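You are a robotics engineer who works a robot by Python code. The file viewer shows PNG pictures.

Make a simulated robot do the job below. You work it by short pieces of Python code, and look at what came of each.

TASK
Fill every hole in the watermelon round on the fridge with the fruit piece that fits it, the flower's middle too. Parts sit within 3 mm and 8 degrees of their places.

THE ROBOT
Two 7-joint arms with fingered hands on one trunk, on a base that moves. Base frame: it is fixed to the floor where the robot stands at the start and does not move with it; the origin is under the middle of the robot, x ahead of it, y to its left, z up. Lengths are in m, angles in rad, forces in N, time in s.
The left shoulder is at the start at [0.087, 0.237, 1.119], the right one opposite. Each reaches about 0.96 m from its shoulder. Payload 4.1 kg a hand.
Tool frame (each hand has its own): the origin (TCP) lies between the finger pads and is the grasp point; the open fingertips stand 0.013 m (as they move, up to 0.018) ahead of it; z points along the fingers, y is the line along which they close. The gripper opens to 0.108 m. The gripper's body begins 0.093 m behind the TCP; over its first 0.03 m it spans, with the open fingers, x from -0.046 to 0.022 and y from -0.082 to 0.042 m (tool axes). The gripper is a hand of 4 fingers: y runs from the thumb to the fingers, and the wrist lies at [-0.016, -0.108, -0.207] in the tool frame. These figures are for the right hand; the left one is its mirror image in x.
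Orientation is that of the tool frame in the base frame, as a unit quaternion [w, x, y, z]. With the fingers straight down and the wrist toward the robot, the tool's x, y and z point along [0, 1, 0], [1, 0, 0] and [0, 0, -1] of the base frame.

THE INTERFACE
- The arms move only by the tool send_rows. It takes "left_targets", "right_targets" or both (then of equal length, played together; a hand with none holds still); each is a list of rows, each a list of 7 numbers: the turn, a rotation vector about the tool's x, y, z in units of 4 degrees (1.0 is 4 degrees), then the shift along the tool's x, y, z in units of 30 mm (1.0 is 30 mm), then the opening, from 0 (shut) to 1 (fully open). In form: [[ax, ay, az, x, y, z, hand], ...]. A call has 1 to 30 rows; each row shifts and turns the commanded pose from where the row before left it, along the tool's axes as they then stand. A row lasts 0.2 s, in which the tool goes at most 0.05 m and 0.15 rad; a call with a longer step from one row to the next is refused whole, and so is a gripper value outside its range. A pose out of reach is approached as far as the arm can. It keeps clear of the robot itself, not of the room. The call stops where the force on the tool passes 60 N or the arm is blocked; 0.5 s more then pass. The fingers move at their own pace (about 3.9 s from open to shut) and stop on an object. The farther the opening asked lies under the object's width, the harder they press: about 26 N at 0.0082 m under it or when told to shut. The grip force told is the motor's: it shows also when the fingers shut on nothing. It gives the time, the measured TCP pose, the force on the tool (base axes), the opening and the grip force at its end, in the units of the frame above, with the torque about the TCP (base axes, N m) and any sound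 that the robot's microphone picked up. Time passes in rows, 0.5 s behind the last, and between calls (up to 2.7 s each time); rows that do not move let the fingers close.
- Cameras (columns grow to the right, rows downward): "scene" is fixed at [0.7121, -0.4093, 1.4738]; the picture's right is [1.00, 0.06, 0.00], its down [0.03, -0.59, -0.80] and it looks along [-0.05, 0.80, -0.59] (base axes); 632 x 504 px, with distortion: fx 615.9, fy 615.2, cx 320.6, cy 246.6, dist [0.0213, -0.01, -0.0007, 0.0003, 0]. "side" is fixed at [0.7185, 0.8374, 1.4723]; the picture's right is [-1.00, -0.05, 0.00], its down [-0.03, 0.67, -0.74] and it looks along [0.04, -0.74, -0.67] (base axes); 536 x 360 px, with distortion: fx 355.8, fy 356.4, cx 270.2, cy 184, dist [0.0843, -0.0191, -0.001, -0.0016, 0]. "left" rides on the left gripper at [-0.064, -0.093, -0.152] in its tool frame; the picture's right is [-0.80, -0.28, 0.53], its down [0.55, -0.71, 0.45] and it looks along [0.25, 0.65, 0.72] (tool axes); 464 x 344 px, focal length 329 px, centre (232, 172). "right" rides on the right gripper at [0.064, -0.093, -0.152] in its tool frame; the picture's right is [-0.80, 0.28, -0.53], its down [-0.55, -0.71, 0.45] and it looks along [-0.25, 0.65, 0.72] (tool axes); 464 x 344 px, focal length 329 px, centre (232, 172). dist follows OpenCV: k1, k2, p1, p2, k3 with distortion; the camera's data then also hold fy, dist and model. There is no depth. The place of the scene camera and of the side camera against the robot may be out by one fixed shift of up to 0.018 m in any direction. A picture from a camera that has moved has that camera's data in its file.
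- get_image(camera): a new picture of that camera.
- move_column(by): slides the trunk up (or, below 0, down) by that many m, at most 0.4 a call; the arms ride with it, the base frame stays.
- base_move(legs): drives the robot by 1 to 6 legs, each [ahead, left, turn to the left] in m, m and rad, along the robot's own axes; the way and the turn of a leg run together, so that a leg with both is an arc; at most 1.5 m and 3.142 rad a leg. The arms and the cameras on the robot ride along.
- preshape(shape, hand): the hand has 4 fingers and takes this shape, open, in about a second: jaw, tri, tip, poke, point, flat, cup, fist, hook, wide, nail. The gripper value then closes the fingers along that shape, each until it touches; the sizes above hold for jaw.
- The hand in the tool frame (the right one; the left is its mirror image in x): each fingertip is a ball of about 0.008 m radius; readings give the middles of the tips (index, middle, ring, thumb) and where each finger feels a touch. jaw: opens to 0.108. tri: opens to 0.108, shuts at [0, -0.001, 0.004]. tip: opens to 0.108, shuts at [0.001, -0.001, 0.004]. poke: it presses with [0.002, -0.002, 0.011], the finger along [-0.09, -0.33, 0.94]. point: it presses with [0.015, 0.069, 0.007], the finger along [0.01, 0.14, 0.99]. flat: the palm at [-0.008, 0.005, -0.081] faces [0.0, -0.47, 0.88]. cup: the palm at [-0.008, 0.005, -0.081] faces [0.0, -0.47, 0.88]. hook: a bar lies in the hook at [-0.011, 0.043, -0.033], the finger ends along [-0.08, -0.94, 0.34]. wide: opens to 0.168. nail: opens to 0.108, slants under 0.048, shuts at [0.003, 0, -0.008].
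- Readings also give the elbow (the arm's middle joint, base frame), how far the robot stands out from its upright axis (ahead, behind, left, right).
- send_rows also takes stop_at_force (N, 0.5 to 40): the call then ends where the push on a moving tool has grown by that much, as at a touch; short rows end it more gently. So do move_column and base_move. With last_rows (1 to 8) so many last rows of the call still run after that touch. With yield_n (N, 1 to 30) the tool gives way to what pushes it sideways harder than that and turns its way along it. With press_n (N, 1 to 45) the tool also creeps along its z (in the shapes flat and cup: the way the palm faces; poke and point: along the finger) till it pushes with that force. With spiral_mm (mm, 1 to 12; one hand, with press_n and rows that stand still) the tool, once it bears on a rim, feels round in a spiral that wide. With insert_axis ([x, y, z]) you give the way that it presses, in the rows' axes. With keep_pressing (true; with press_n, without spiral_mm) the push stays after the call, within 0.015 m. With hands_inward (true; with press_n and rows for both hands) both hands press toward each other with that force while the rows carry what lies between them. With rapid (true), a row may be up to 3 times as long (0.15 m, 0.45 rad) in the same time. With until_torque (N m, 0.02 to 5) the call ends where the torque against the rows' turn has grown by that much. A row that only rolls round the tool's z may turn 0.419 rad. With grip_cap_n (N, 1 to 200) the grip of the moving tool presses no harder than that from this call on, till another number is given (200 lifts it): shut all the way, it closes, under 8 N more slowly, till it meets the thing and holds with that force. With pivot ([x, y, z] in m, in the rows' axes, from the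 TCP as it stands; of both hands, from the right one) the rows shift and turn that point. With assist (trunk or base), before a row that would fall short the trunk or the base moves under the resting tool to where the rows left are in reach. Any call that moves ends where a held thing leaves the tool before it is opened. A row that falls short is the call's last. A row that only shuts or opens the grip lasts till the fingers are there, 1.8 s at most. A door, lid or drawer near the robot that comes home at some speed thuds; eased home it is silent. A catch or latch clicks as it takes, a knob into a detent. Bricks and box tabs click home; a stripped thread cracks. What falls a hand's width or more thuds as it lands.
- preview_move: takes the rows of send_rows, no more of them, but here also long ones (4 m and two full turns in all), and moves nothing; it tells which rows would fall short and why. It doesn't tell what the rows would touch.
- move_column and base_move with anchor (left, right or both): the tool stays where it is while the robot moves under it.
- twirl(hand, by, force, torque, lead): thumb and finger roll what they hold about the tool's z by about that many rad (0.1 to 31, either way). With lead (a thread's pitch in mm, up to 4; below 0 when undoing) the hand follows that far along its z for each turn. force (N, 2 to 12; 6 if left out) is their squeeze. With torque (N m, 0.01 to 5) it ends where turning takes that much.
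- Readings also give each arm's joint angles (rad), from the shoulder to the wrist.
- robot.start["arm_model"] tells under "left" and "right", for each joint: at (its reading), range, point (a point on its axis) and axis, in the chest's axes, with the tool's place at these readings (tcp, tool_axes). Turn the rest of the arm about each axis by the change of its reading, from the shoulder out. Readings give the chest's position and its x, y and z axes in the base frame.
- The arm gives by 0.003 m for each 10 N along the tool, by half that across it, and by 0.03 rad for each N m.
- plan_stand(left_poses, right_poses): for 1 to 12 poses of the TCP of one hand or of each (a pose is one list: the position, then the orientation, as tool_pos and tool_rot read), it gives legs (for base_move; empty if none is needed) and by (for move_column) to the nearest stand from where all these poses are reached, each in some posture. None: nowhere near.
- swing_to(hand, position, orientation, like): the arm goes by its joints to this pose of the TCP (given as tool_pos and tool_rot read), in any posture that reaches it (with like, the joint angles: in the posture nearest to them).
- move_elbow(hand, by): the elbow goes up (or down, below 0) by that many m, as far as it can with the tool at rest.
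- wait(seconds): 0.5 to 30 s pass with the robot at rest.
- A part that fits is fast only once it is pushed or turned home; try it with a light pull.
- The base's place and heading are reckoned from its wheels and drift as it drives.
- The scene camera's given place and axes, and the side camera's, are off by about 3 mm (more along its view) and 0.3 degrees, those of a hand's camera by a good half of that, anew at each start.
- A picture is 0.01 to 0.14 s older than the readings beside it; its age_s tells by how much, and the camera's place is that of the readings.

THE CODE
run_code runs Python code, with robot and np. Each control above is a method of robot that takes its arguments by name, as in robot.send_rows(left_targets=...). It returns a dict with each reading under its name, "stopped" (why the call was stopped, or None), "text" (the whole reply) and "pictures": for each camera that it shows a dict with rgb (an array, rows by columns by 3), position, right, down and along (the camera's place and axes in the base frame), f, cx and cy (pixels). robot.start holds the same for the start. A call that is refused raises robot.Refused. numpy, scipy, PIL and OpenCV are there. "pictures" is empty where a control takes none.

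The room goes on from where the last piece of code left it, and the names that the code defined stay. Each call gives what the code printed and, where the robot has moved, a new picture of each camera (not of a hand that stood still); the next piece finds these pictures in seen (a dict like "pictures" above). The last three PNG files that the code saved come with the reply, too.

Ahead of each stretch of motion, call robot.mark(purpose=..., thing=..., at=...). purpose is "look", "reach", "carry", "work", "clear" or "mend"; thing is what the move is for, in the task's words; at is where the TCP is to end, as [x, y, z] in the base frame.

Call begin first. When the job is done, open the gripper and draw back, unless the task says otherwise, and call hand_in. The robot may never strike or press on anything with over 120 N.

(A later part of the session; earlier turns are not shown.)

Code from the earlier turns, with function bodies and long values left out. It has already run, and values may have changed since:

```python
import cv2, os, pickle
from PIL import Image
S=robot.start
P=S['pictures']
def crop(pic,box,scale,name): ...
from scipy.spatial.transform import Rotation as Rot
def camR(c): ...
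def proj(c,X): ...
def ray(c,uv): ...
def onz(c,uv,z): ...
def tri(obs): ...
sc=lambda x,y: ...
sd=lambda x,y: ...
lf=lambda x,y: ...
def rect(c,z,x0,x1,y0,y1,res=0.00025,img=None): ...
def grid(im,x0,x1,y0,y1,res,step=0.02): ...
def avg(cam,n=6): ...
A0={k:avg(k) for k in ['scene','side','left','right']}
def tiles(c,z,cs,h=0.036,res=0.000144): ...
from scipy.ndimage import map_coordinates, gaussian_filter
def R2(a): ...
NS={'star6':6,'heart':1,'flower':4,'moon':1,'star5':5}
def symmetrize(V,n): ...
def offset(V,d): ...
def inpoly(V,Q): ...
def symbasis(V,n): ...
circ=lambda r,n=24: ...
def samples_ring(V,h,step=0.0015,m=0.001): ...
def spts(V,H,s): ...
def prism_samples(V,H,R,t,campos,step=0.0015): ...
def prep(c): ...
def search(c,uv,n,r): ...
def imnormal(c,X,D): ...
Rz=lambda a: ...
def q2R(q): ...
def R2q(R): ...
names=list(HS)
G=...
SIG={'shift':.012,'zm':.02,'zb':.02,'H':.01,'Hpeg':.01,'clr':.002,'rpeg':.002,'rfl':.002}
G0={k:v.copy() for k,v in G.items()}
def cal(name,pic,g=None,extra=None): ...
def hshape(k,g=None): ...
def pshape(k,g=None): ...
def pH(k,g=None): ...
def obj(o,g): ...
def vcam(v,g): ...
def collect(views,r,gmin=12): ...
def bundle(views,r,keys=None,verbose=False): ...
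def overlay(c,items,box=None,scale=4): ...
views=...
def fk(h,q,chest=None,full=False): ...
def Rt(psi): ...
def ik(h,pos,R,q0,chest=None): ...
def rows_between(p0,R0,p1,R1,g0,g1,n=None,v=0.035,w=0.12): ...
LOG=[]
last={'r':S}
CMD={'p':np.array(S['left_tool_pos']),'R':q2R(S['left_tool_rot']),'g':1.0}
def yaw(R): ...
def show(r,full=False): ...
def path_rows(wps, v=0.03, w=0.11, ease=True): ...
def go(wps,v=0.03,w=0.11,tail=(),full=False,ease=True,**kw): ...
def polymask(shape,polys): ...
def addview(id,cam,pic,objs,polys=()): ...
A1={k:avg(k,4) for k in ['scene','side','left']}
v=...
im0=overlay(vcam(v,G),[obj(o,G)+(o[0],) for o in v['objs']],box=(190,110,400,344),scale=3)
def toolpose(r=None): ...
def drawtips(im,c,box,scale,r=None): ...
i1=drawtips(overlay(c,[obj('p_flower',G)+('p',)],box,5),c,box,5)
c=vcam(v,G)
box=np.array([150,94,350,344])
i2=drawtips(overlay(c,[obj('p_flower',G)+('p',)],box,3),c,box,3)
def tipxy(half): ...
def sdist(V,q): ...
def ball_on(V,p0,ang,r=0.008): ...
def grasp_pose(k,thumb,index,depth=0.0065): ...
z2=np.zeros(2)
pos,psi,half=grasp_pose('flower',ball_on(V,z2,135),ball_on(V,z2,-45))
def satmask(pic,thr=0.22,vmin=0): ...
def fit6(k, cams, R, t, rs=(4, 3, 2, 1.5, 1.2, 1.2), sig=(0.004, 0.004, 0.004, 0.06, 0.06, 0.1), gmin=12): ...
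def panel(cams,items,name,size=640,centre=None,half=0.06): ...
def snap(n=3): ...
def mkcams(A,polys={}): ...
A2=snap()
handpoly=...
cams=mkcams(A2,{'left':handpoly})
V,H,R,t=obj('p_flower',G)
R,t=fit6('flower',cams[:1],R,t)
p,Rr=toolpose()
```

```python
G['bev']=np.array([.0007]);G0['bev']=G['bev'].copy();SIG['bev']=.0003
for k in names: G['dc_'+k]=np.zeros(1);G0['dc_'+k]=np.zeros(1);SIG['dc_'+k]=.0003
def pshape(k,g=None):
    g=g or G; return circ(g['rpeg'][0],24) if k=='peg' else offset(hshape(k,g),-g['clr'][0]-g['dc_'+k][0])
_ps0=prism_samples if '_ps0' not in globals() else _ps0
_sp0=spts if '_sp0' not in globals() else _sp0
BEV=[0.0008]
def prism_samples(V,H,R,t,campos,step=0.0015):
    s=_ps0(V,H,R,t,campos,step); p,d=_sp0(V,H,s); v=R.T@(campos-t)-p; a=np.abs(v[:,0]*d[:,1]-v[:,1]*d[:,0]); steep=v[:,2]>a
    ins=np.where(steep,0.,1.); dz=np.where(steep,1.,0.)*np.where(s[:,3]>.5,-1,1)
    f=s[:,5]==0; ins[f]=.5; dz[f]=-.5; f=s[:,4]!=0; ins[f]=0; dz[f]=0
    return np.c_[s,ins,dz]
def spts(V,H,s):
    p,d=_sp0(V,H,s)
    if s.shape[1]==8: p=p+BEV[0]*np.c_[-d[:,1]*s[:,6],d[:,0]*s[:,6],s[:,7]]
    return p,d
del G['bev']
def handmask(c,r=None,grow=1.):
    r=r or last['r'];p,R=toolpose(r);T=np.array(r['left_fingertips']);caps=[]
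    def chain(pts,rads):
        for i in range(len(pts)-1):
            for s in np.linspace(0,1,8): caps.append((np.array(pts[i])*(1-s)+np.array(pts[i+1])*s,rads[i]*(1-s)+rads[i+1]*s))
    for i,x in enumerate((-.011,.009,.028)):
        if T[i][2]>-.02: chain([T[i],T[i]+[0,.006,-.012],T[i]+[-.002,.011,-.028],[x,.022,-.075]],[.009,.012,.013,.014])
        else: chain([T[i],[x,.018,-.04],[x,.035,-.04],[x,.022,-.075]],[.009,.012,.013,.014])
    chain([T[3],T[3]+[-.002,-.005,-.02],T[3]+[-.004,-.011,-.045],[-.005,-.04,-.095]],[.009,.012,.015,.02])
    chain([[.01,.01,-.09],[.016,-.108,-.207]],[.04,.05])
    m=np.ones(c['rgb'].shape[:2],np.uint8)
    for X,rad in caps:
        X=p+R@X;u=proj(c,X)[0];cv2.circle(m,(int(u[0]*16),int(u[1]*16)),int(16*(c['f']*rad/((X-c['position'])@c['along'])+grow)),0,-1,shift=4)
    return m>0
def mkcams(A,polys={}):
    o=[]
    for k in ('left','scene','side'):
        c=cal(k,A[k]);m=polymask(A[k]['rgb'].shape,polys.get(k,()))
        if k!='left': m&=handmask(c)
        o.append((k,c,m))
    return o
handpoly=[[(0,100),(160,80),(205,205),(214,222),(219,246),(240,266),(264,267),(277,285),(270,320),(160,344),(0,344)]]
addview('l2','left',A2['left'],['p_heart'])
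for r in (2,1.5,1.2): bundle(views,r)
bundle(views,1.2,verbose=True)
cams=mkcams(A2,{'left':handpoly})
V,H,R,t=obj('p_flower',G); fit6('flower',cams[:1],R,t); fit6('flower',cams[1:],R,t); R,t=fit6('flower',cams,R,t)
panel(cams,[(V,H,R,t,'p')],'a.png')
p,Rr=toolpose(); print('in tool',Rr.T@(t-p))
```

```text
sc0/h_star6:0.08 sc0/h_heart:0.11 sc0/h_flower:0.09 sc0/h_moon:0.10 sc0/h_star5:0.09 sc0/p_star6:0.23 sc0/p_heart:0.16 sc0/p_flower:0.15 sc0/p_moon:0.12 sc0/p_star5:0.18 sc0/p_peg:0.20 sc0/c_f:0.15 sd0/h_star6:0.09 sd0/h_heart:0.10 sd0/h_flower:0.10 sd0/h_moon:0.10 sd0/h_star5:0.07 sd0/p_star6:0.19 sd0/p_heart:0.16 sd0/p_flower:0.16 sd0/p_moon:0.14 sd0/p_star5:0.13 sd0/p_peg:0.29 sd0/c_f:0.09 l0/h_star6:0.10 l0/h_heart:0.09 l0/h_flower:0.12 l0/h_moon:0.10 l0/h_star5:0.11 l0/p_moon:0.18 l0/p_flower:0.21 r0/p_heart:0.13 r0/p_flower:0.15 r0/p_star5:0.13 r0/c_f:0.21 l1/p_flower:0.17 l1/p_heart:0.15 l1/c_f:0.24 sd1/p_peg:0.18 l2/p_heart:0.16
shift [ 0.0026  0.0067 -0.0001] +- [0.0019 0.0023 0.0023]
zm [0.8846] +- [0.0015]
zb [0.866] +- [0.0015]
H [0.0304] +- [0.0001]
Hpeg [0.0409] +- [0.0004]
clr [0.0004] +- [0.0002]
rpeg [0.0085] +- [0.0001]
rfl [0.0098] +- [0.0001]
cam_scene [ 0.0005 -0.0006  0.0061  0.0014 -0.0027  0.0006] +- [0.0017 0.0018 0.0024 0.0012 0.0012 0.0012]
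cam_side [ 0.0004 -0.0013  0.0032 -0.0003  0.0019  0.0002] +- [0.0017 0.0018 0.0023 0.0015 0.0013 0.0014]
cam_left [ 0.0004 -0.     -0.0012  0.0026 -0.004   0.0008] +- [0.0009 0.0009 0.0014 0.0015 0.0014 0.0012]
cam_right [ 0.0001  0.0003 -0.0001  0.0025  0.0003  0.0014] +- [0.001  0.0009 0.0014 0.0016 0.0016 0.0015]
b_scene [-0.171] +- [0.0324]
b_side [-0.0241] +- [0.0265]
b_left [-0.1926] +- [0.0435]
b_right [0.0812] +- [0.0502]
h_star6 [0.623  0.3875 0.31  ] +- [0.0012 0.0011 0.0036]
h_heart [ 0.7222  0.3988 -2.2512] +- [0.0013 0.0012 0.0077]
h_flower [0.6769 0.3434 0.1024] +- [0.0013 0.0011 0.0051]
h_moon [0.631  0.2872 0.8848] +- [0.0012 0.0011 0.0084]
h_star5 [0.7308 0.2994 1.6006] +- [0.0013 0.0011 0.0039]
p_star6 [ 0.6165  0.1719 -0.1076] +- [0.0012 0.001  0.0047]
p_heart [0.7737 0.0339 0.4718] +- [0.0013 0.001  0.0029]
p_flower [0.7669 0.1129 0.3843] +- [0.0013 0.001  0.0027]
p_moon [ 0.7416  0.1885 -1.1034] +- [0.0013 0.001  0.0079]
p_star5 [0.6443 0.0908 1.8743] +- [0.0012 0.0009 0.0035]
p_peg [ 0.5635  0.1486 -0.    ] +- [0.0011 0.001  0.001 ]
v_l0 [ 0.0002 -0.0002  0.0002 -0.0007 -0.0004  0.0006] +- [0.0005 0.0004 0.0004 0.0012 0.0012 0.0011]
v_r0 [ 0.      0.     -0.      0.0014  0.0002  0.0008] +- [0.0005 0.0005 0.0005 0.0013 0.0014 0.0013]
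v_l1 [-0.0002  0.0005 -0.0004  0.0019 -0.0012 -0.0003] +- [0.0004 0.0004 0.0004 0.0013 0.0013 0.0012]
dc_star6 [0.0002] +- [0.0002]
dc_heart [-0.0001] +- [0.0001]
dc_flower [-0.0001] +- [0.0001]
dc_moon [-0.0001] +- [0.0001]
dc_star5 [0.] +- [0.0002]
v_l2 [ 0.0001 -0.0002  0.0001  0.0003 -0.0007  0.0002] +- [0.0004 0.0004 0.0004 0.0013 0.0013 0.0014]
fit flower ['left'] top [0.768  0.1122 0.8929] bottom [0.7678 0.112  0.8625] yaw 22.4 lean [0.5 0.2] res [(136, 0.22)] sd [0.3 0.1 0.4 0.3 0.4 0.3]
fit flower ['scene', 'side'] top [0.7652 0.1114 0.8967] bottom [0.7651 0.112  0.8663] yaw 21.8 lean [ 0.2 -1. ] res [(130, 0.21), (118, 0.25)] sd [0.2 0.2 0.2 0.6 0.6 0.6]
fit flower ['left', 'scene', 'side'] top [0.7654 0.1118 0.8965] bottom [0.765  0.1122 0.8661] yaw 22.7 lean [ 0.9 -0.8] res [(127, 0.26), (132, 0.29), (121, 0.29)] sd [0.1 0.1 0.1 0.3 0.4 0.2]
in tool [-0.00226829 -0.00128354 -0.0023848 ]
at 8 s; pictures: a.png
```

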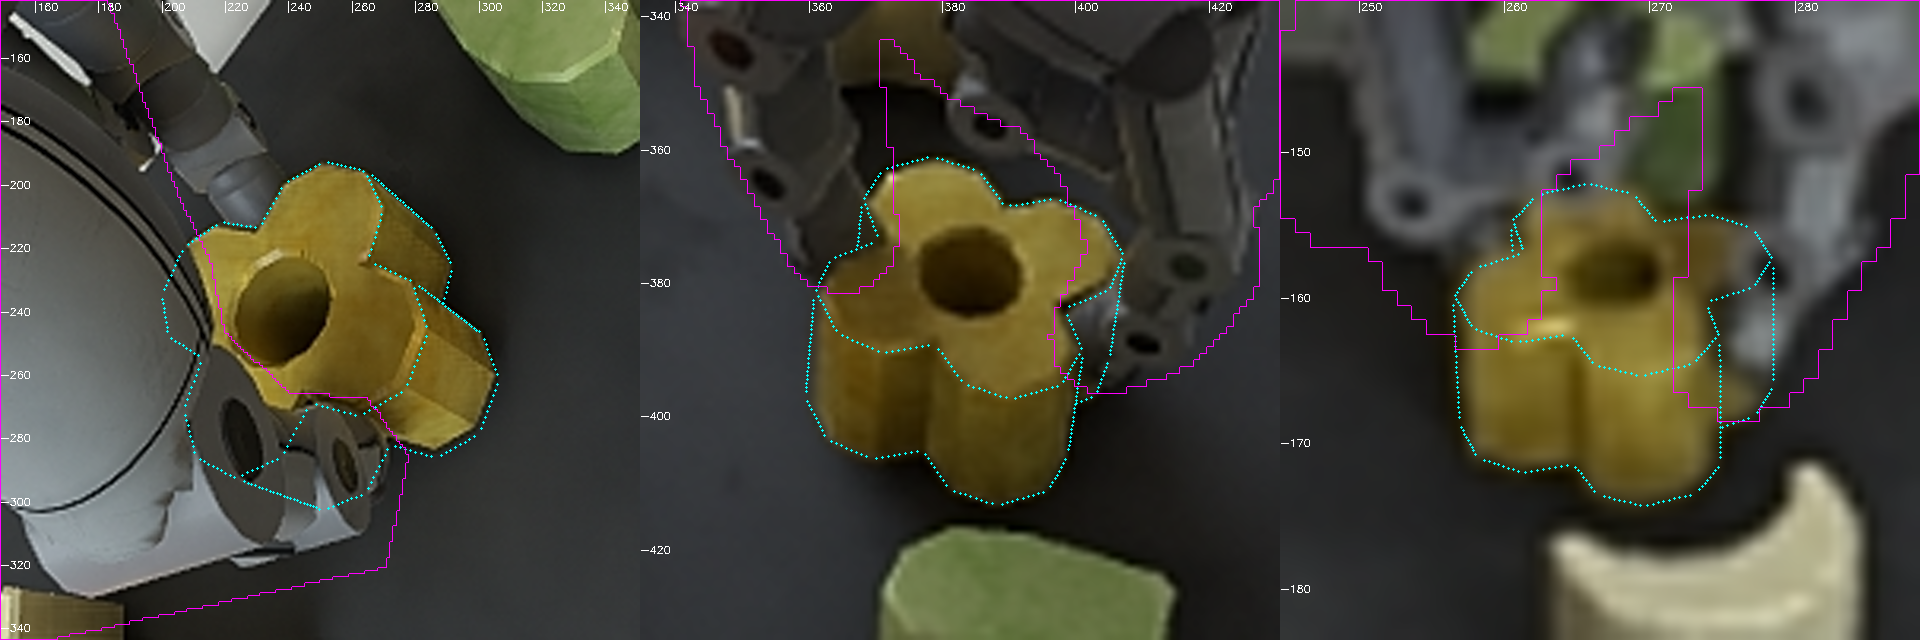

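```python
BEV[0]=0.
for pic,r in ((P['left'],S),(A0['left'],S),(A1['left'],LOG[1]),(A2['left'],LOG[2]),(seen['left'],LOG[2])):
    p,Rr=toolpose(r); print(pic['position'],(Rr.T@(pic['position']-p)).round(4),(camR(pic)@Rr).round(4).tolist())
_obj0=obj if '_obj0' not in globals() else _obj0
def obj(o,g):
    t,k=o.split('_')
    if t[0]=='p' and len(t)>1: p=g[o]; return pshape(k,g),pH(k,g),Rot.from_rotvec([p[3],p[4],0]).as_matrix()@Rz(p[5]),p[:3]
    if t[0]=='c' and len(t)>1: _,_,R,tt=obj('p'+t[1:]+'_flower',g); return circ(g['rfl'][0]),.02,R,tt
    return _obj0(o,g)
def addfree(o,R,t):
    a=np.arctan2(R[1,0],R[0,0]); G[o]=np.r_[t,Rot.from_matrix(R@Rz(-a)).as_rotvec()[:2],a]; G0[o]=G[o].copy(); SIG[o]=np.r_[[.01]*3,[.1]*3]
def addviews(tag,A,cams,objs):
    for nm,c,m in cams:
        if nm in objs: addview(nm[:2]+tag,nm,A[nm],objs[nm])['mask']=m
views[:]=[x for x in views if x['id']!='l2']; del G['v_l2']
addfree('p2_flower',R,t); addviews('2',A2,cams,{'left':['p2_flower','c2_f','p_heart'],'scene':['p2_flower','c2_f'],'side':['p2_flower','c2_f']})
for r in (2,1.5,1.2,1.2): bundle(views,r)
bundle(views,1.2,verbose=True)
```

```text
[0.4795 0.3419 1.2847] [-0.0652 -0.0924 -0.1515] [[-0.7979, -0.2824, 0.5326], [0.549, -0.7053, 0.4485], [0.249, 0.6502, 0.7178]]
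[0.4795 0.3419 1.2847] [-0.0652 -0.0924 -0.1515] [[-0.7979, -0.2824, 0.5326], [0.549, -0.7053, 0.4485], [0.249, 0.6502, 0.7178]]
[0.6571 0.0888 1.0925] [-0.0647 -0.0917 -0.1527] [[-0.7979, -0.2832, 0.5322], [0.5492, -0.7054, 0.4481], [0.2485, 0.6498, 0.7184]]
[0.6586 0.0823 1.0467] [-0.0659 -0.0919 -0.1527] [[-0.796, -0.2822, 0.5355], [0.5505, -0.7054, 0.4465], [0.2517, 0.6502, 0.7169]]
[0.6586 0.0823 1.0467] [-0.0659 -0.0919 -0.1527] [[-0.796, -0.2822, 0.5355], [0.5505, -0.7054, 0.4465], [0.2517, 0.6502, 0.7169]]
sc0/h_star6:0.09 sc0/h_heart:0.12 sc0/h_flower:0.09 sc0/h_moon:0.08 sc0/h_star5:0.09 sc0/p_star6:0.24 sc0/p_heart:0.12 sc0/p_flower:0.13 sc0/p_moon:0.11 sc0/p_star5:0.16 sc0/p_peg:0.19 sc0/c_f:0.10 sd0/h_star6:0.11 sd0/h_heart:0.09 sd0/h_flower:0.09 sd0/h_moon:0.11 sd0/h_star5:0.10 sd0/p_star6:0.16 sd0/p_heart:0.15 sd0/p_flower:0.13 sd0/p_moon:0.13 sd0/p_star5:0.12 sd0/p_peg:0.30 sd0/c_f:0.14 l0/h_star6:0.11 l0/h_heart:0.09 l0/h_flower:0.12 l0/h_moon:0.10 l0/h_star5:0.11 l0/p_moon:0.12 l0/p_flower:0.16 r0/p_heart:0.10 r0/p_flower:0.10 r0/p_star5:0.12 r0/c_f:0.10 l1/p_flower:0.11 l1/p_heart:0.10 l1/c_f:0.14 sd1/p_peg:0.24 le2/p2_flower:0.29 le2/c2_f:0.22 le2/p_heart:0.12 sc2/p2_flower:0.25 sc2/c2_f:0.32 si2/p2_flower:0.25 si2/c2_f:0.27
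shift [0.0036 0.0067 0.0004] +- [0.0019 0.0023 0.0023]
zm [0.8846] +- [0.0014]
zb [0.8665] +- [0.0014]
H [0.0295] +- [0.0001]
Hpeg [0.0401] +- [0.0004]
clr [0.0004] +- [0.0002]
rpeg [0.0084] +- [0.0001]
rfl [0.0098] +- [0.0001]
cam_scene [ 0.0005 -0.0005  0.0051  0.0014 -0.0026  0.0008] +- [0.0017 0.0018 0.0023 0.0011 0.0012 0.0012]
cam_side [ 0.0004 -0.001   0.0023 -0.      0.0019  0.0008] +- [0.0017 0.0018 0.0023 0.0014 0.0013 0.0013]
cam_left [ 0.0003  0.0001 -0.0012  0.0005 -0.0023  0.0008] +- [0.0009 0.0009 0.0014 0.0015 0.0014 0.0012]
cam_right [ 0.0002  0.0003 -0.      0.0018 -0.0003  0.0011] +- [0.001  0.0009 0.0014 0.0016 0.0016 0.0015]
b_scene [-0.2059] +- [0.031]
b_side [-0.0459] +- [0.0253]
b_left [-0.2292] +- [0.0417]
b_right [0.025] +- [0.0467]
h_star6 [0.6237 0.3878 0.3101] +- [0.0012 0.0011 0.0036]
h_heart [ 0.7231  0.3992 -2.2508] +- [0.0013 0.0012 0.0077]
h_flower [0.6777 0.3438 0.1019] +- [0.0012 0.0011 0.005 ]
h_moon [0.6317 0.2875 0.8857] +- [0.0012 0.001  0.0083]
h_star5 [0.7317 0.2997 1.6003] +- [0.0013 0.0011 0.0039]
p_star6 [ 0.6173  0.1718 -0.107 ] +- [0.0011 0.001  0.0048]
p_heart [0.7748 0.0339 0.4749] +- [0.0013 0.001  0.0027]
p_flower [0.768 0.113 0.385] +- [0.0013 0.001  0.0025]
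p_moon [ 0.7425  0.1887 -1.104 ] +- [0.0013 0.001  0.0078]
p_star5 [0.6452 0.0907 1.875 ] +- [0.0011 0.0009 0.0034]
p_peg [ 0.5643  0.1487 -0.    ] +- [0.0011 0.001  0.001 ]
v_l0 [ 0.0002 -0.0001  0.0002 -0.0003 -0.0008  0.0005] +- [0.0005 0.0004 0.0004 0.0012 0.0012 0.0011]
v_r0 [ 0.      0.0001 -0.      0.001  -0.0002  0.0006] +- [0.0005 0.0005 0.0005 0.0013 0.0014 0.0013]
v_l1 [-0.0002  0.0005 -0.0003  0.0009 -0.0004 -0.0004] +- [0.0004 0.0004 0.0004 0.0013 0.0012 0.0011]
dc_star6 [0.0002] +- [0.0002]
dc_heart [-0.0001] +- [0.0001]
dc_flower [-0.0001] +- [0.0001]
dc_moon [-0.0001] +- [0.0001]
dc_star5 [0.] +- [0.0001]
p2_flower [0.7667 0.1116 0.896  0.0102 0.0265 0.3941] +- [0.0013 0.001  0.0014 0.0044 0.0056 0.0042]
v_le2 [ 0.     -0.0003  0.     -0.0003 -0.      0.0004] +- [0.0004 0.0004 0.0004 0.0013 0.0013 0.0012]
at 8 s; pictures: none, as the robot has not moved
```

```python
MR=np.mean([camR(a['left'])@toolpose(r)[1] for a,r in ((A0,S),(A1,LOG[1]))],0); MP=np.array([-.0645,-.0925,-.152])
def toolcam(pic):
    u,s,vt=np.linalg.svd(camR(pic).T@MR); Rr=u@vt; return pic['position']-Rr@MP,Rr
ts=[]
for A in (A1,A2):
    ts.append(np.hstack([rect(cal(k,A[k]),0.896,.731,.803,.076,.148,.000144)[:500,:500] for k in ('left','scene','side')]))
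Image.fromarray(np.vstack(ts)).save('a.png')
crop(A2['left'],(180,160,330,310),7,'b.png')
```

```text
at 8 s; pictures: a.png, b.png
```

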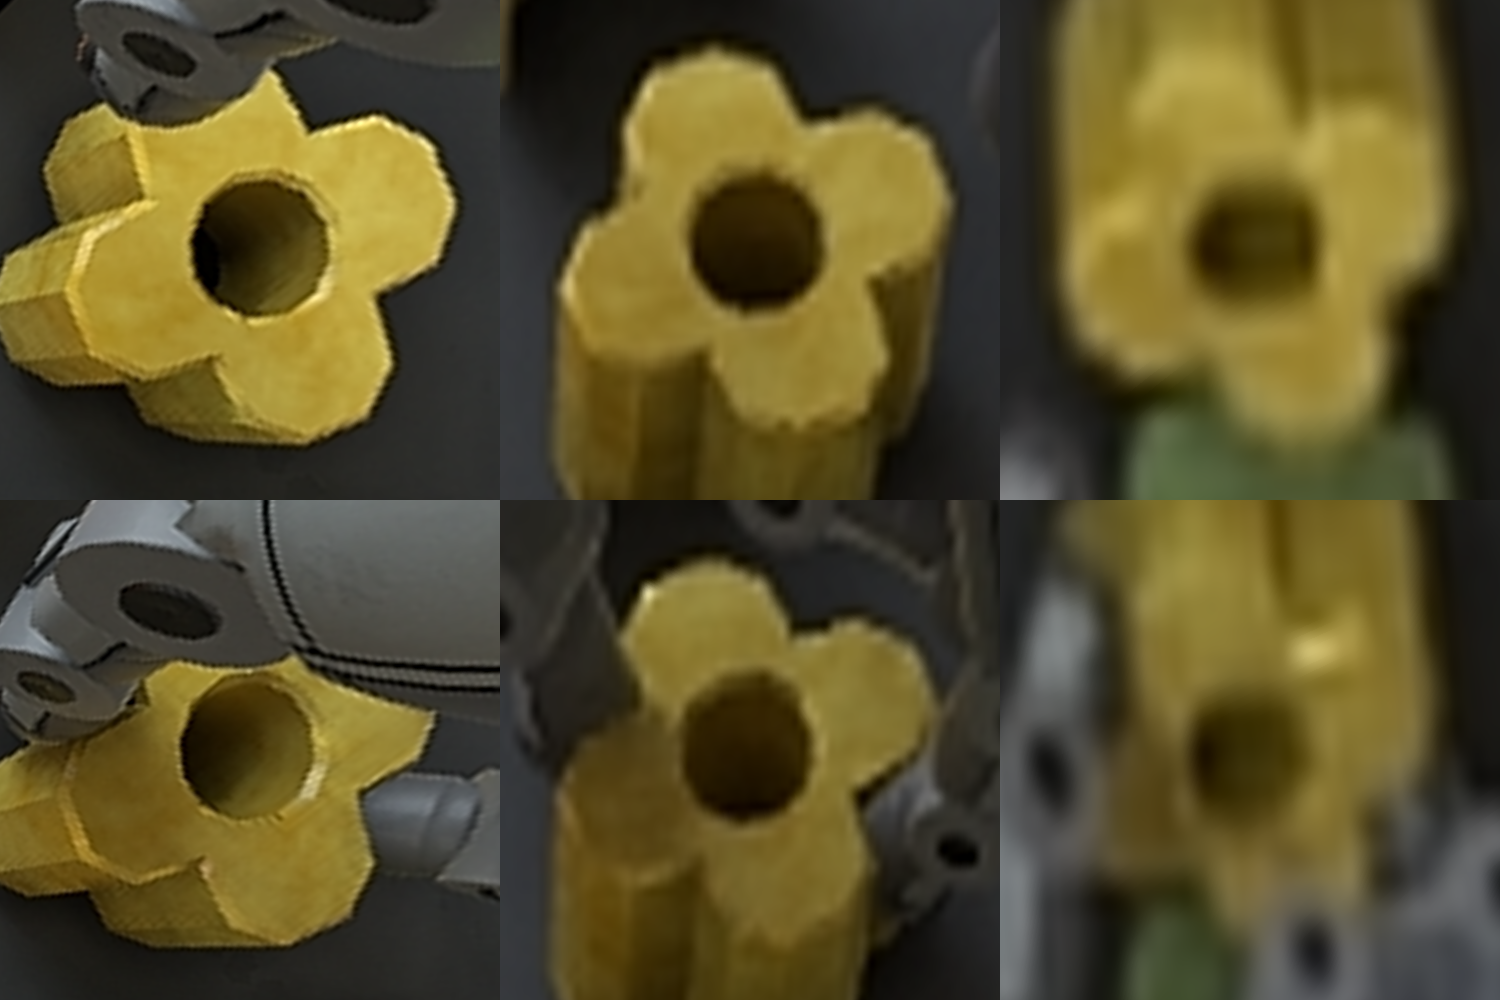

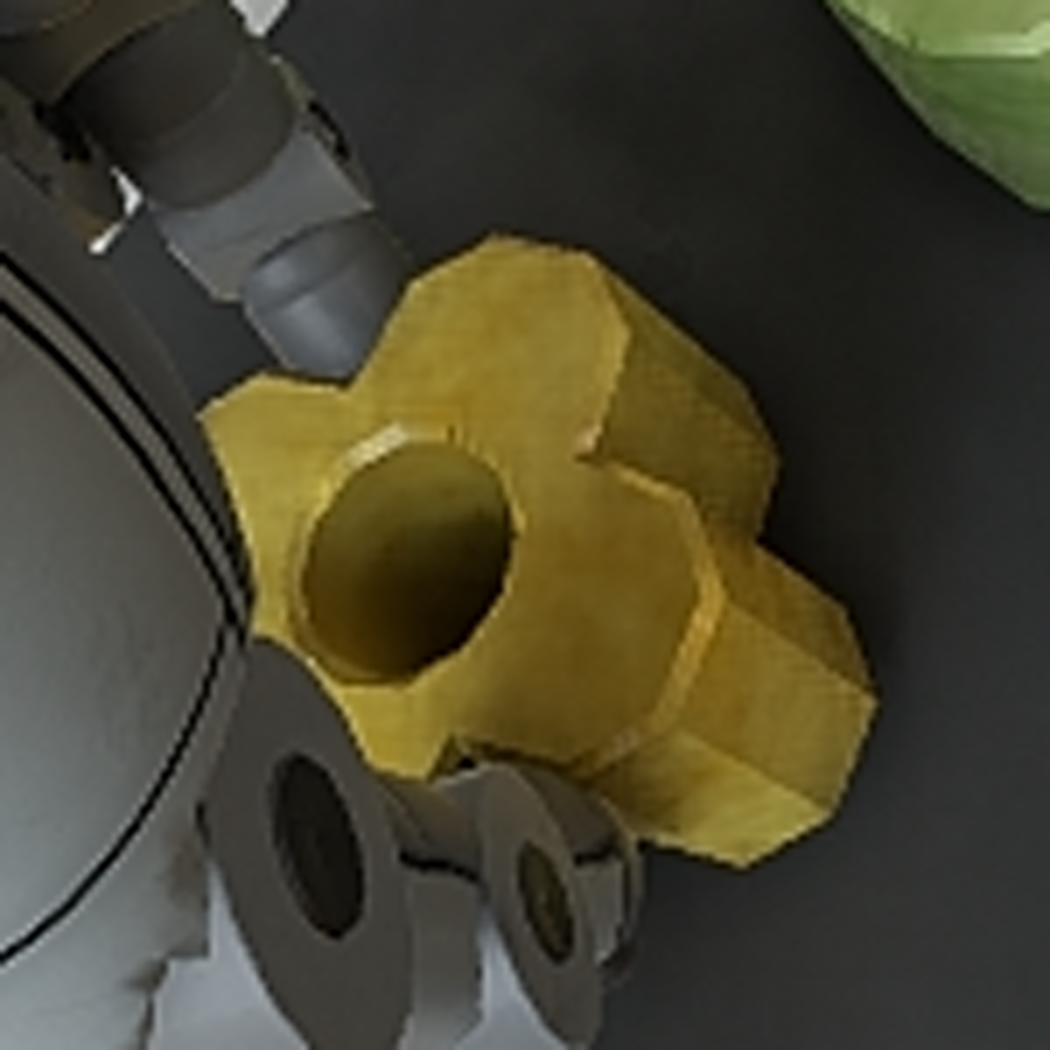

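```python
views[:]=[x for x in views if x['id'] not in('sc2','si2')]; [x for x in views if x['id']=='le2'][0]['objs']=['p_heart']; del G['p2_flower']
for r in (1.5,1.2): bundle(views,r)
SQ={'M':np.eye(3)}
def fit6(k,cams,R,t,rs=(4,3,2,1.5,1.2,1.2),sig=(.004,.004,.004,.06,.06,.1),gmin=12,axis=None,quiet=False):
    V=pshape(k);H=pH(k);sig=np.r_[sig,(.05,.02,.02) if axis is not None else (1e-5,)*3];x=np.zeros(9);R0,t0=R,t
    a=R.T@(np.array([1.,0,0]) if axis is None else axis); Ra=Rz(np.arctan2(a[1],a[0]))
    def pose(x):
        y=x*sig; return Rot.from_rotvec(y[3:6]).as_matrix()@R0,t0+y[:3],Ra@np.diag(1+y[6:])@Ra.T
    for r in rs:
        R,t,M=pose(x);obs=[]
        for nm,c,m in cams:
            s=prism_samples(V,H,R,t,c['position']);p,d=spts(V,H,s);wt=np.where(s[:,5]==0,.6,1.)
            if k=='flower':
                Vc=circ(G['rfl'][0]);p2,d2=spts(Vc,H,np.array(samples_ring(Vc,1),float));p=np.vstack([p,p2]);d=np.vstack([d,d2]);wt=np.r_[wt,np.ones(len(p2))]
            uv,n=imnormal(c,p@(R@M).T+t,d@(R@M).T);q,gm,ok=search(c,uv,n,r if nm=='left' else max(1.2,r*.7));ok&=gm>gmin
            if m is not None: ok&=m[np.clip(uv[:,1].round().astype(int),0,m.shape[0]-1),np.clip(uv[:,0].round().astype(int),0,m.shape[1]-1)]
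            gg=prep(c).mean(2);sg=np.sign(map_coordinates(gg,(q-n)[:,::-1].T,order=1)-map_coordinates(gg,(q+n)[:,::-1].T,order=1))
            if ok.sum()>2: obs.append((c,p[ok],q[ok],n[ok],wt[ok]*np.minimum(gm[ok]/35,1),(sg*np.minimum(gm/70,1))[ok]*G['b_'+nm][0]))
        def raw(x):
            R,t,M=pose(x);return [((q-proj(c,p@(R@M).T+t))*n).sum(1)-b for c,p,q,n,w,b in obs]
        r0=np.concatenate(raw(x));J=np.stack([(np.concatenate(raw(x+1e-4*e))-r0)/1e-4 for e in np.eye(9)],1);w0=np.concatenate([o[4] for o in obs]);dx=np.zeros(9)
        for it in range(10):
            w=w0**2/(1+((r0+J@dx)/(.25*r))**2)/.6**2;A=J.T@(J*w[:,None])+np.eye(9);dx=-np.linalg.solve(A,J.T@(w*r0)+x)
        x=x+dx
    R,t,M=pose(x); SQ['M']=M
    if not quiet: print('fit',k,[c[0] for c in cams],'top',t.round(4),'bottom',(t-R[:,2]*H).round(4),'yaw %.1f'%np.degrees(np.arctan2(R[1,0],R[0,0])),'lean',np.degrees(R[:2,2]).round(1),'sq',(x*sig)[6:].round(3),'res',[(len(e),round(float(np.median(abs(e))),2)) for e in raw(x)],'sd',(np.sqrt(np.diag(np.linalg.inv(A)))*sig*[1e3,1e3,1e3,57,57,57,1,1,1])[:6].round(1))
    return R,t
cams=mkcams(A2,{'left':handpoly}); p,Rr=toolcam(A2['left'])
V,H,R,t=obj('p_flower',G); R,t=fit6('flower',cams,R,t,axis=Rr[:,1])
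HELD={'R':Rr.T@R,'t':Rr.T@(t-p)}; print(HELD['t'])
def place_pose(k,hole,dzb,level=0.):
    # tool pose that puts the held piece's bottom dzb over the melon top; level: share of its lean taken out
    Rfull=Rz(hole[2])@HELD['R'].T; Rflat=Rt(yaw(Rfull)); Rr=Rot.from_rotvec(level*Rot.from_matrix(Rfull@Rflat.T).as_rotvec()).as_matrix()@Rflat
    b=HELD['t']-HELD['R'][:,2]*pH(k)
    return np.r_[hole[:2],G['zm'][0]+dzb]-Rr@b,Rr
pp,Rp=place_pose('flower',G['h_flower'],0.007); print(pp,yaw(Rp))
robot.mark(purpose='carry',thing='flower piece',at=(pp-[0,0,.02]).tolist())
p0=CMD['p'].copy()
r=go([(p0+[0,0,.052],CMD['R'],0),(np.r_[pp[:2],p0[2]+.052],Rp,0),(pp,Rp,0)],v=0.02,full=True)
```

```text
fit flower ['left', 'scene', 'side'] top [0.7664 0.1118 0.896 ] bottom [0.7665 0.1119 0.8664] yaw 22.1 lean [-0.1 -0.2] sq [-0.035 -0.006  0.008] res [(136, 0.12), (144, 0.16), (122, 0.2)] sd [0.1 0.1 0.2 0.2 0.3 0.2]
[-0.0012017  -0.00092002 -0.00091885]
[0.67914021 0.34428735 0.92016179] -36.14353345761428
t: 13.2
left_tool_pos: [0.6793, 0.3438, 0.9209]
left_tool_rot: [0.0, 0.891, 0.454, 0.001]
left_force: [0.6, 0.1, -0.9]
left_moment: [0.0, 0.01, -0.03]
left_grip_width: 0.0376
left_grip_force: 3.6
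left_shape: tip
left_fingertips: [[-0.0006, 0.0247, 0.0045], [0.0089, -0.0034, -0.0589], [0.0273, -0.0057, -0.0667], [0.0026, -0.0279, 0.0035]]
left_touch: [[0.0002, 0.0184, 0.0038], -, -, [0.0021, -0.0219, 0.0035]]
left_joint angles: [0.761, 1.114, -0.469, 1.826, 1.325, -1.257, 0.068]
left_elbow: [0.2937, 0.5464, 1.0269]
right_tool_pos: [0.5498, -0.111, 1.0977]
right_tool_rot: [0.0, 0.708, 0.707, -0.001]
right_force: [-0.2, 0.2, 0.5]
right_moment: [0.02, 0.01, 0.0]
right_grip_width: 0.1078
right_grip_force: 0.1
right_shape: jaw
right_fingertips: [[0.0086, 0.0607, 0.0039], [-0.0098, 0.0619, 0.0039], [-0.0278, 0.0616, 0.0], [-0.0072, -0.0606, 0.0016]]
right_joint angles: [1.576, 1.004, -0.873, 1.944, -1.841, 1.738, -1.934]
right_elbow: [0.4005, -0.4441, 1.2203]
left joints allow a turn about the tool's z of: [2.967, -2.793]
trunk travel left (down, up): [-0.618, 0.322]
robot x, y, heading: [-0.0006, 0.0003, 0.001]
stands out: [0.737, 0.289, 0.631, 0.519]
chest position: [0.0043, 0.0013, 1.1109]
chest axes: [[1.0, 0.0, -0.0043], [0.0, 1.0, -0.0008], [0.0043, 0.0008, 1.0]]
t 13.2 stopped None pos [0.6793 0.3438 0.9209] yaw -36.0 err mm [ 0.2 -0.5  0.7] deg [ 0.05 -0.1   0.14]
  F [0.6, 0.1, -0.9] M [0.0, 0.01, -0.03] w 0.0376 gf 3.6 tips [[-0.0006, 0.0247, 0.0045], [0.0089, -0.0034, -0.0589], [0.0273, -0.0057, -0.0667], [0.0026, -0.0279, 0.0035]] {'left_touch': [[0.0002, 0.0184, 0.0038], None, None, [0.0021, -0.0219, 0.0035]], "left joints allow a turn about the tool's z of": [2.967, -2.793]}
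at 13 s; pictures: scene, left, side
```

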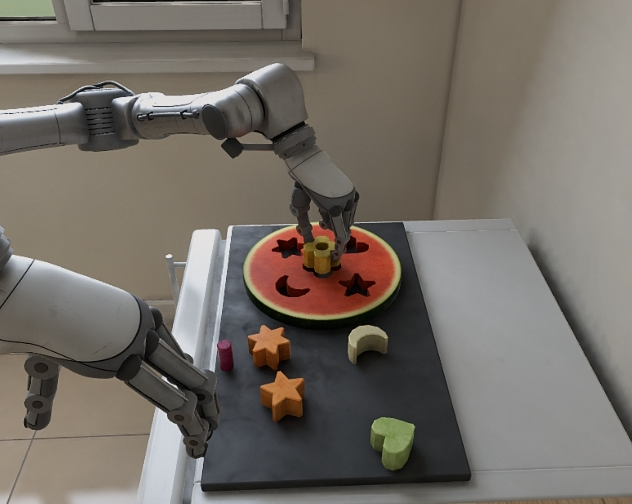

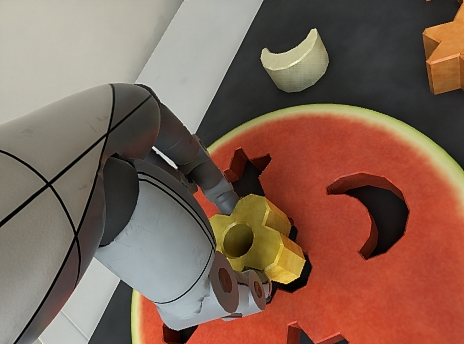

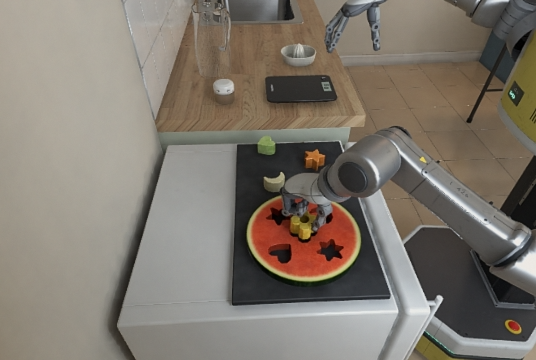

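```python
def silmask(c,V,H,R,t,grow=3):
    m=np.zeros(c['rgb'].shape[:2],np.uint8);N=len(V)
    a=proj(c,np.c_[V,np.zeros(N)]@R.T+t);b=proj(c,np.c_[V,np.full(N,-H)]@R.T+t)
    cv2.fillPoly(m,[a.round().astype(np.int32)],1)
    for i in range(N): cv2.fillPoly(m,[np.array([a[i-1],a[i],b[i],b[i-1]]).round().astype(np.int32)],1)
    return cv2.dilate(m,np.ones((2*grow+1,2*grow+1),np.uint8))==0
idxpoly=[[(150,90),(205,140),(245,200),(225,225),(150,200)]]
def hover_measure(tag,k,hole,objs,polys,others=()):
    A=snap(); p,Rr=toolcam(A['left']); R=Rr@HELD['R'];t=p+Rr@HELD['t'];V=pshape(k);H=pH(k)
    v=addview('l'+tag,'left',A['left'],objs,polys+idxpoly); c=vcam(v,G); v['mask']&=silmask(c,V,H,R,t,4)
    for o in others: v['mask']&=silmask(c,*o,3)
    for r in (3,2,1.5,1.2): bundle(views,r)
    print('view corr',G['v_l'+tag].round(4),'cam',G['cam_left'].round(4),'zm',G['zm'],'tool-cmd',((p-CMD['p'])*1e3).round(1))
    cams=mkcams(A,{'left':polys}); cams[0]=('left',vcam(v,G),cams[0][2])
    fit6(k,cams[1:],R,t,axis=Rr[:,1]); R,t=fit6(k,cams,R,t,axis=Rr[:,1])
    h=G[hole] if isinstance(hole,str) else hole; b=t-R[:,2]*H
    dy=(np.degrees(np.arctan2(R[1,0],R[0,0])-h[2])+180/NS[k])%(360/NS[k])-180/NS[k]
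    print('hole',h.round(4),'bottom-hole mm',((b-np.r_[h[:2],G['zm']])*1e3).round(1),'dyaw %.1f'%dy)
    HELD.update(R=Rr.T@R,t=Rr.T@(t-p)); print('held',HELD['t'].round(4))
    items=[(V,H,R@SQ['M'],t,'p')]+[obj(o,G)+(o[0],) for o in objs if o[0] in 'hc']
    panel(cams,items,'a.png',half=.07)
    return A,cams,R,t
A3,cams,R,t=hover_measure('3','flower','h_flower',['h_moon','h_star5','h_flower','h_star6','p_moon','p_star6'],handpoly)
```

```text
view corr [-0.0004 -0.0005 -0.     -0.0004 -0.0003  0.0004] cam [-0.0002  0.0003 -0.0008  0.0015 -0.0029  0.0012] zm [0.88397698] tool-cmd [-0.3 -1.1  0.4]
fit flower ['scene', 'side'] top [0.6777 0.3431 0.9224] bottom [0.6777 0.3424 0.8928] yaw 6.5 lean [-0.   1.4] sq [-0.03   0.01   0.018] res [(143, 0.18), (119, 0.16)] sd [0.2 0.2 0.2 0.7 0.5 0.6]
fit flower ['left', 'scene', 'side'] top [0.6777 0.3433 0.9221] bottom [0.6779 0.343  0.8925] yaw 6.0 lean [-0.5  0.6] sq [-0.035 -0.005  0.017] res [(141, 0.1), (142, 0.19), (117, 0.18)] sd [0.1 0.1 0.2 0.2 0.3 0.2]
hole [0.6776 0.3445 0.1005] bottom-hole mm [ 0.3 -1.5  8.6] dyaw 0.3
held [-0.0006 -0.001  -0.0016]
at 13 s; pictures: a.png
```

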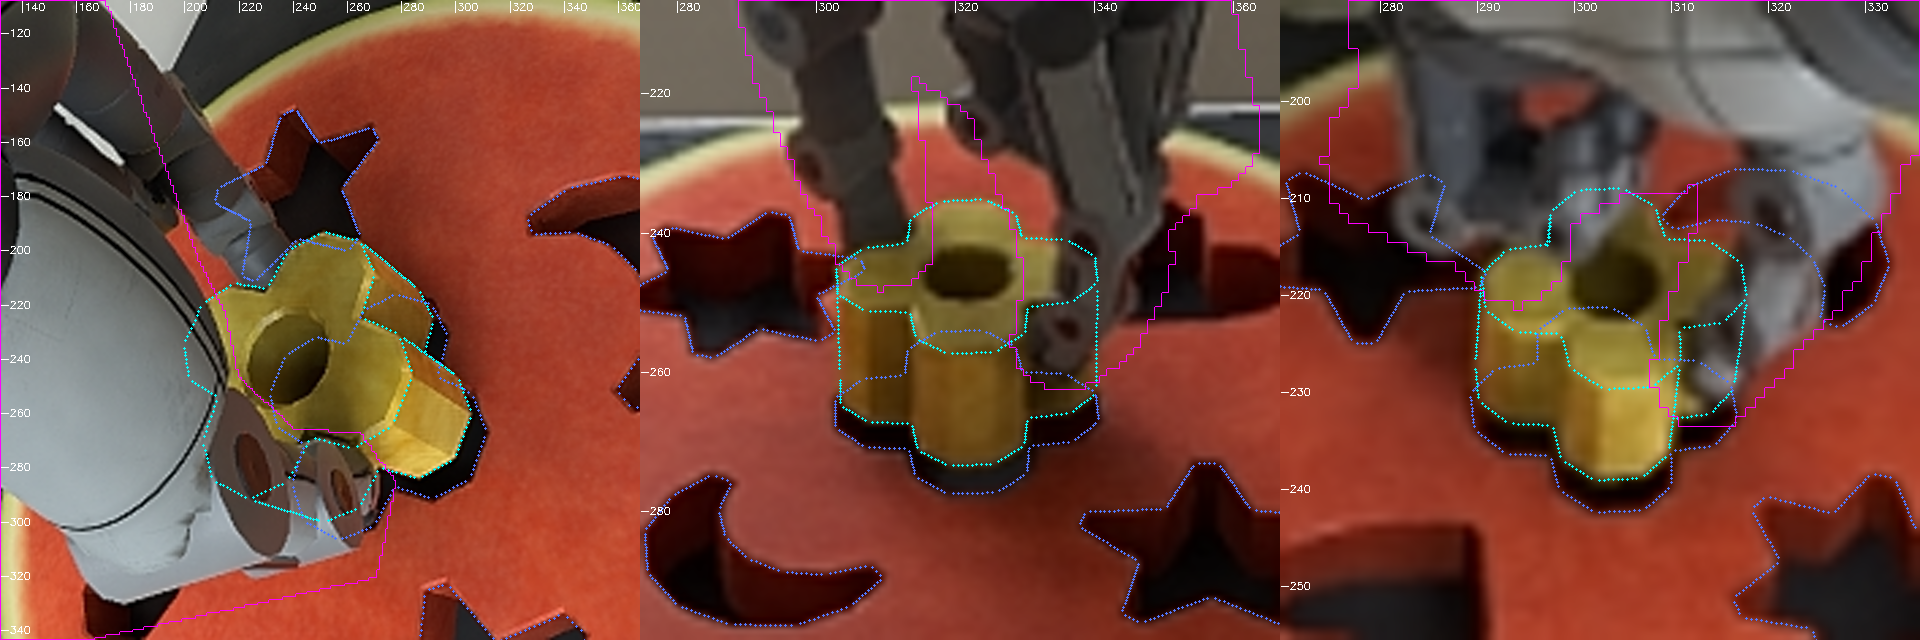

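```python
r=go([(CMD['p']+[-.0002,.0013,-.0068],CMD['R'],0)],v=0.003)
A4,cams,R,t=hover_measure('4','flower','h_flower',['h_moon','h_star5','h_star6','p_moon','p_star6'],handpoly)
```

```text
t 14.5 stopped None pos [0.6779 0.3447 0.9133] yaw -36.0 err mm [-1.  -0.9 -0.1] deg [ 0.05 -0.1   0.14]
  F [0.6, 0.9, -1.1] M [0.0, -0.01, -0.01] w 0.0375 gf 3.5 tips [[-0.0006, 0.0247, 0.0045], [0.0089, -0.0034, -0.0589], [0.0273, -0.0057, -0.0667], [0.0026, -0.0279, 0.0035]] {'left_touch': [[-0.0003, 0.0191, 0.0042], None, None, [0.0013, -0.0219, 0.0035]], "left joints allow a turn about the tool's z of": [2.967, -2.793]}
view corr [-0.0002 -0.0007 -0.0001 -0.0005 -0.0003  0.0001] cam [-0.0004  0.0002 -0.0003  0.0019 -0.003   0.0012] zm [0.88342451] tool-cmd [-0.7 -0.2  0.3]
fit flower ['scene', 'side'] top [0.6775 0.3446 0.9155] bottom [0.6776 0.344  0.8858] yaw 6.2 lean [-0.1  1.2] sq [-0.013  0.007  0.001] res [(132, 0.21), (124, 0.15)] sd [0.2 0.2 0.2 0.8 0.5 0.7]
fit flower ['left', 'scene', 'side'] top [0.6777 0.3453 0.9149] bottom [0.6776 0.345  0.8852] yaw 6.1 lean [0.2 0.4] sq [-0.03  -0.003  0.003] res [(141, 0.09), (127, 0.26), (129, 0.3)] sd [0.1 0.1 0.2 0.2 0.3 0.2]
hole [0.678  0.3449 0.1009] bottom-hole mm [-0.4  0.1  1.8] dyaw 0.3
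held [-0.0005 -0.0004 -0.0012]
at 15 s; pictures: scene, left, side, a.png
```

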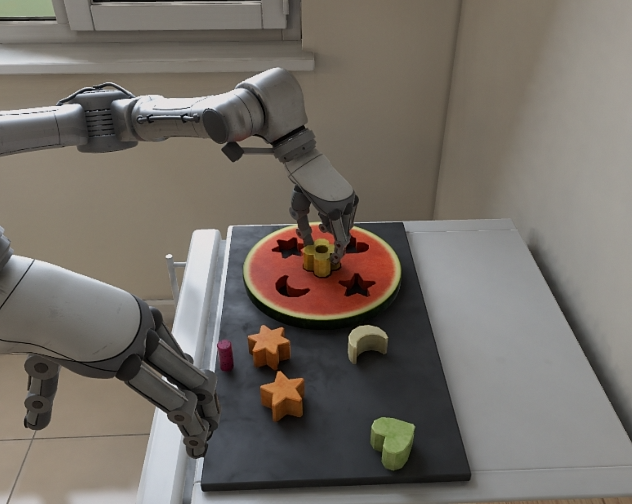

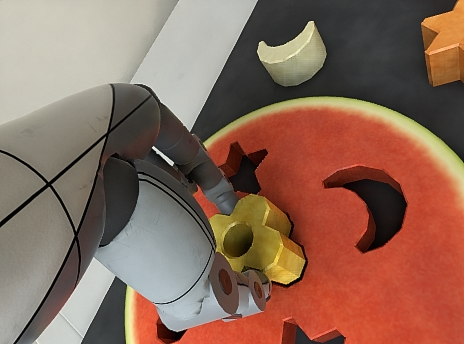

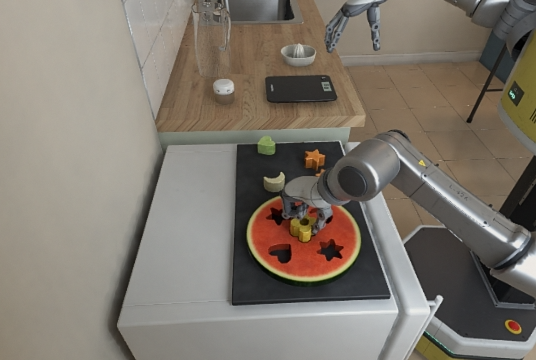

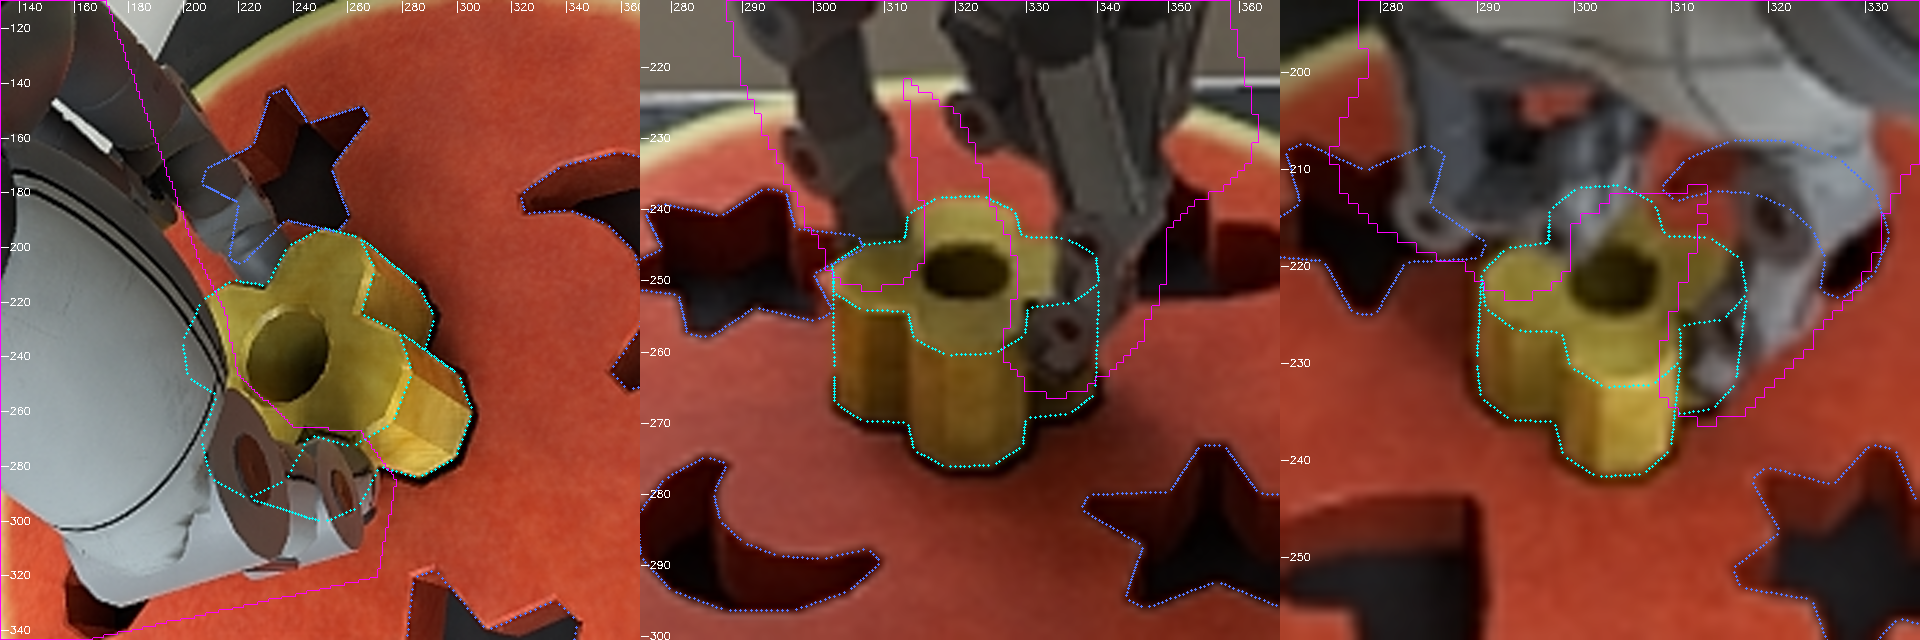

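```python
p1=CMD['p']+[.0003,.0003,0]
r=go([(p1-[0,0,.002],CMD['R'],0),(p1-[0,0,.016],CMD['R'],0)],v=0.002,stop_at_force=3)
```

```text
t 17.0 stopped None pos [0.6789 0.3451 0.8989] yaw -36.0 err mm [-0.3 -0.8  1.5] deg [ 0.05 -0.1   0.14]
  F [-0.9, -0.4, -0.5] M [0.02, -0.05, 0.04] w 0.0375 gf 3.5 tips [[-0.0006, 0.0247, 0.0045], [0.0089, -0.0034, -0.0589], [0.0273, -0.0057, -0.0667], [0.0026, -0.0279, 0.0035]] {'left_touch': [[-0.0001, 0.0191, 0.0045], None, None, [0.0022, -0.022, 0.0031]], "left joints allow a turn about the tool's z of": [2.967, -2.793]}
at 17 s; pictures: scene, left, side
```

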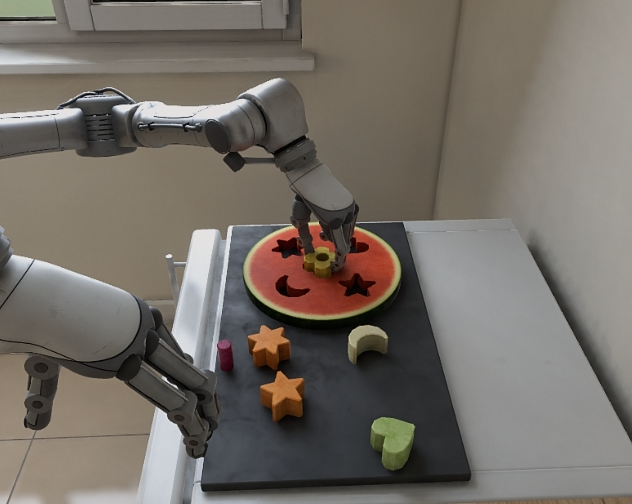

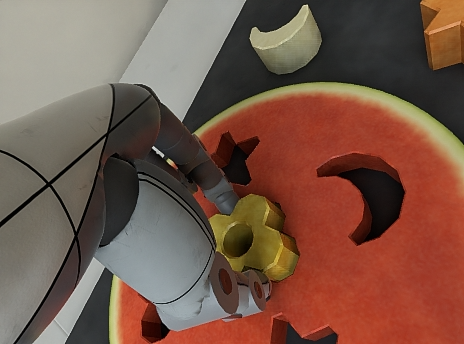

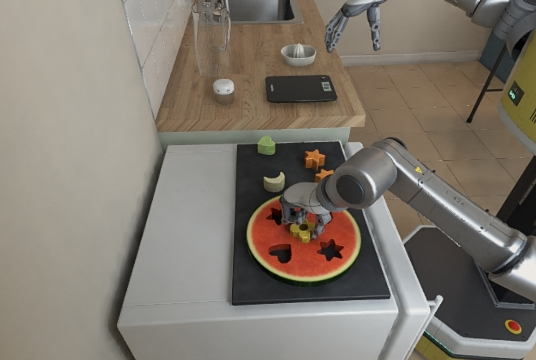

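```python
def release(g,thing,up=0.035):
    robot.mark(purpose='clear',thing=thing,at=(CMD['p']+[0,0,up]).tolist())
    r=robot.send_rows(left_targets=[[0,0,0,0,0,0,g]]); CMD['g']=g; show(r)
release(0.47,'flower piece')
pos,psi,half=grasp_pose('peg',-.0155*R2(np.radians(-37))[:,0],.0155*R2(np.radians(-37))[:,0]); print(pos,psi)
if last['r']['left_grip_width']>0.046:
    robot.mark(purpose='reach',thing="peg for the flower's middle",at=pos.tolist())
    r=go([(CMD['p']+[0,0,.04],CMD['R'],.47),(np.r_[pos[:2],.936],psi,.33),(np.r_[pos[:2],.926],psi,.33)],v=0.022)
```

```text
t 18.5 stopped None pos [0.6789 0.3451 0.8993] yaw -36.0 err mm [-0.3 -0.8  1.9] deg [ 0.05 -0.1   0.14]
  F [1.1, 0.4, 0.1] M [-0.04, 0.02, 0.0] w 0.0519 gf 0.1 tips [[-0.0014, 0.033, 0.0042], [0.0083, -0.0044, -0.0511], [0.027, -0.0072, -0.0602], [0.0025, -0.0337, 0.003]] {'left_mean force': [-0.13, 0.25, -0.19], 'right_mean force': [-0.12, 0.1, -0.2], "left joints allow a turn about the tool's z of": [2.967, -2.793]}
[0.56435667 0.14962128 0.90257424] -35.77902776100021
t 21.9 stopped None pos [0.5641 0.1484 0.9273] yaw -35.9 err mm [-0.3 -1.2  1.3] deg [ 0.21 -0.15 -0.12]
  F [-0.3, -0.9, 0.8] M [-0.03, 0.0, 0.03] w 0.0364 gf 0.1 tips [[-0.0003, 0.0249, 0.0035], [0.0083, -0.0044, -0.0511], [0.0266, -0.0081, -0.0599], [0.0021, -0.0253, 0.0029]] {"left joints allow a turn about the tool's z of": [3.84, -1.92]}
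at 22 s; pictures: scene, left, side
```

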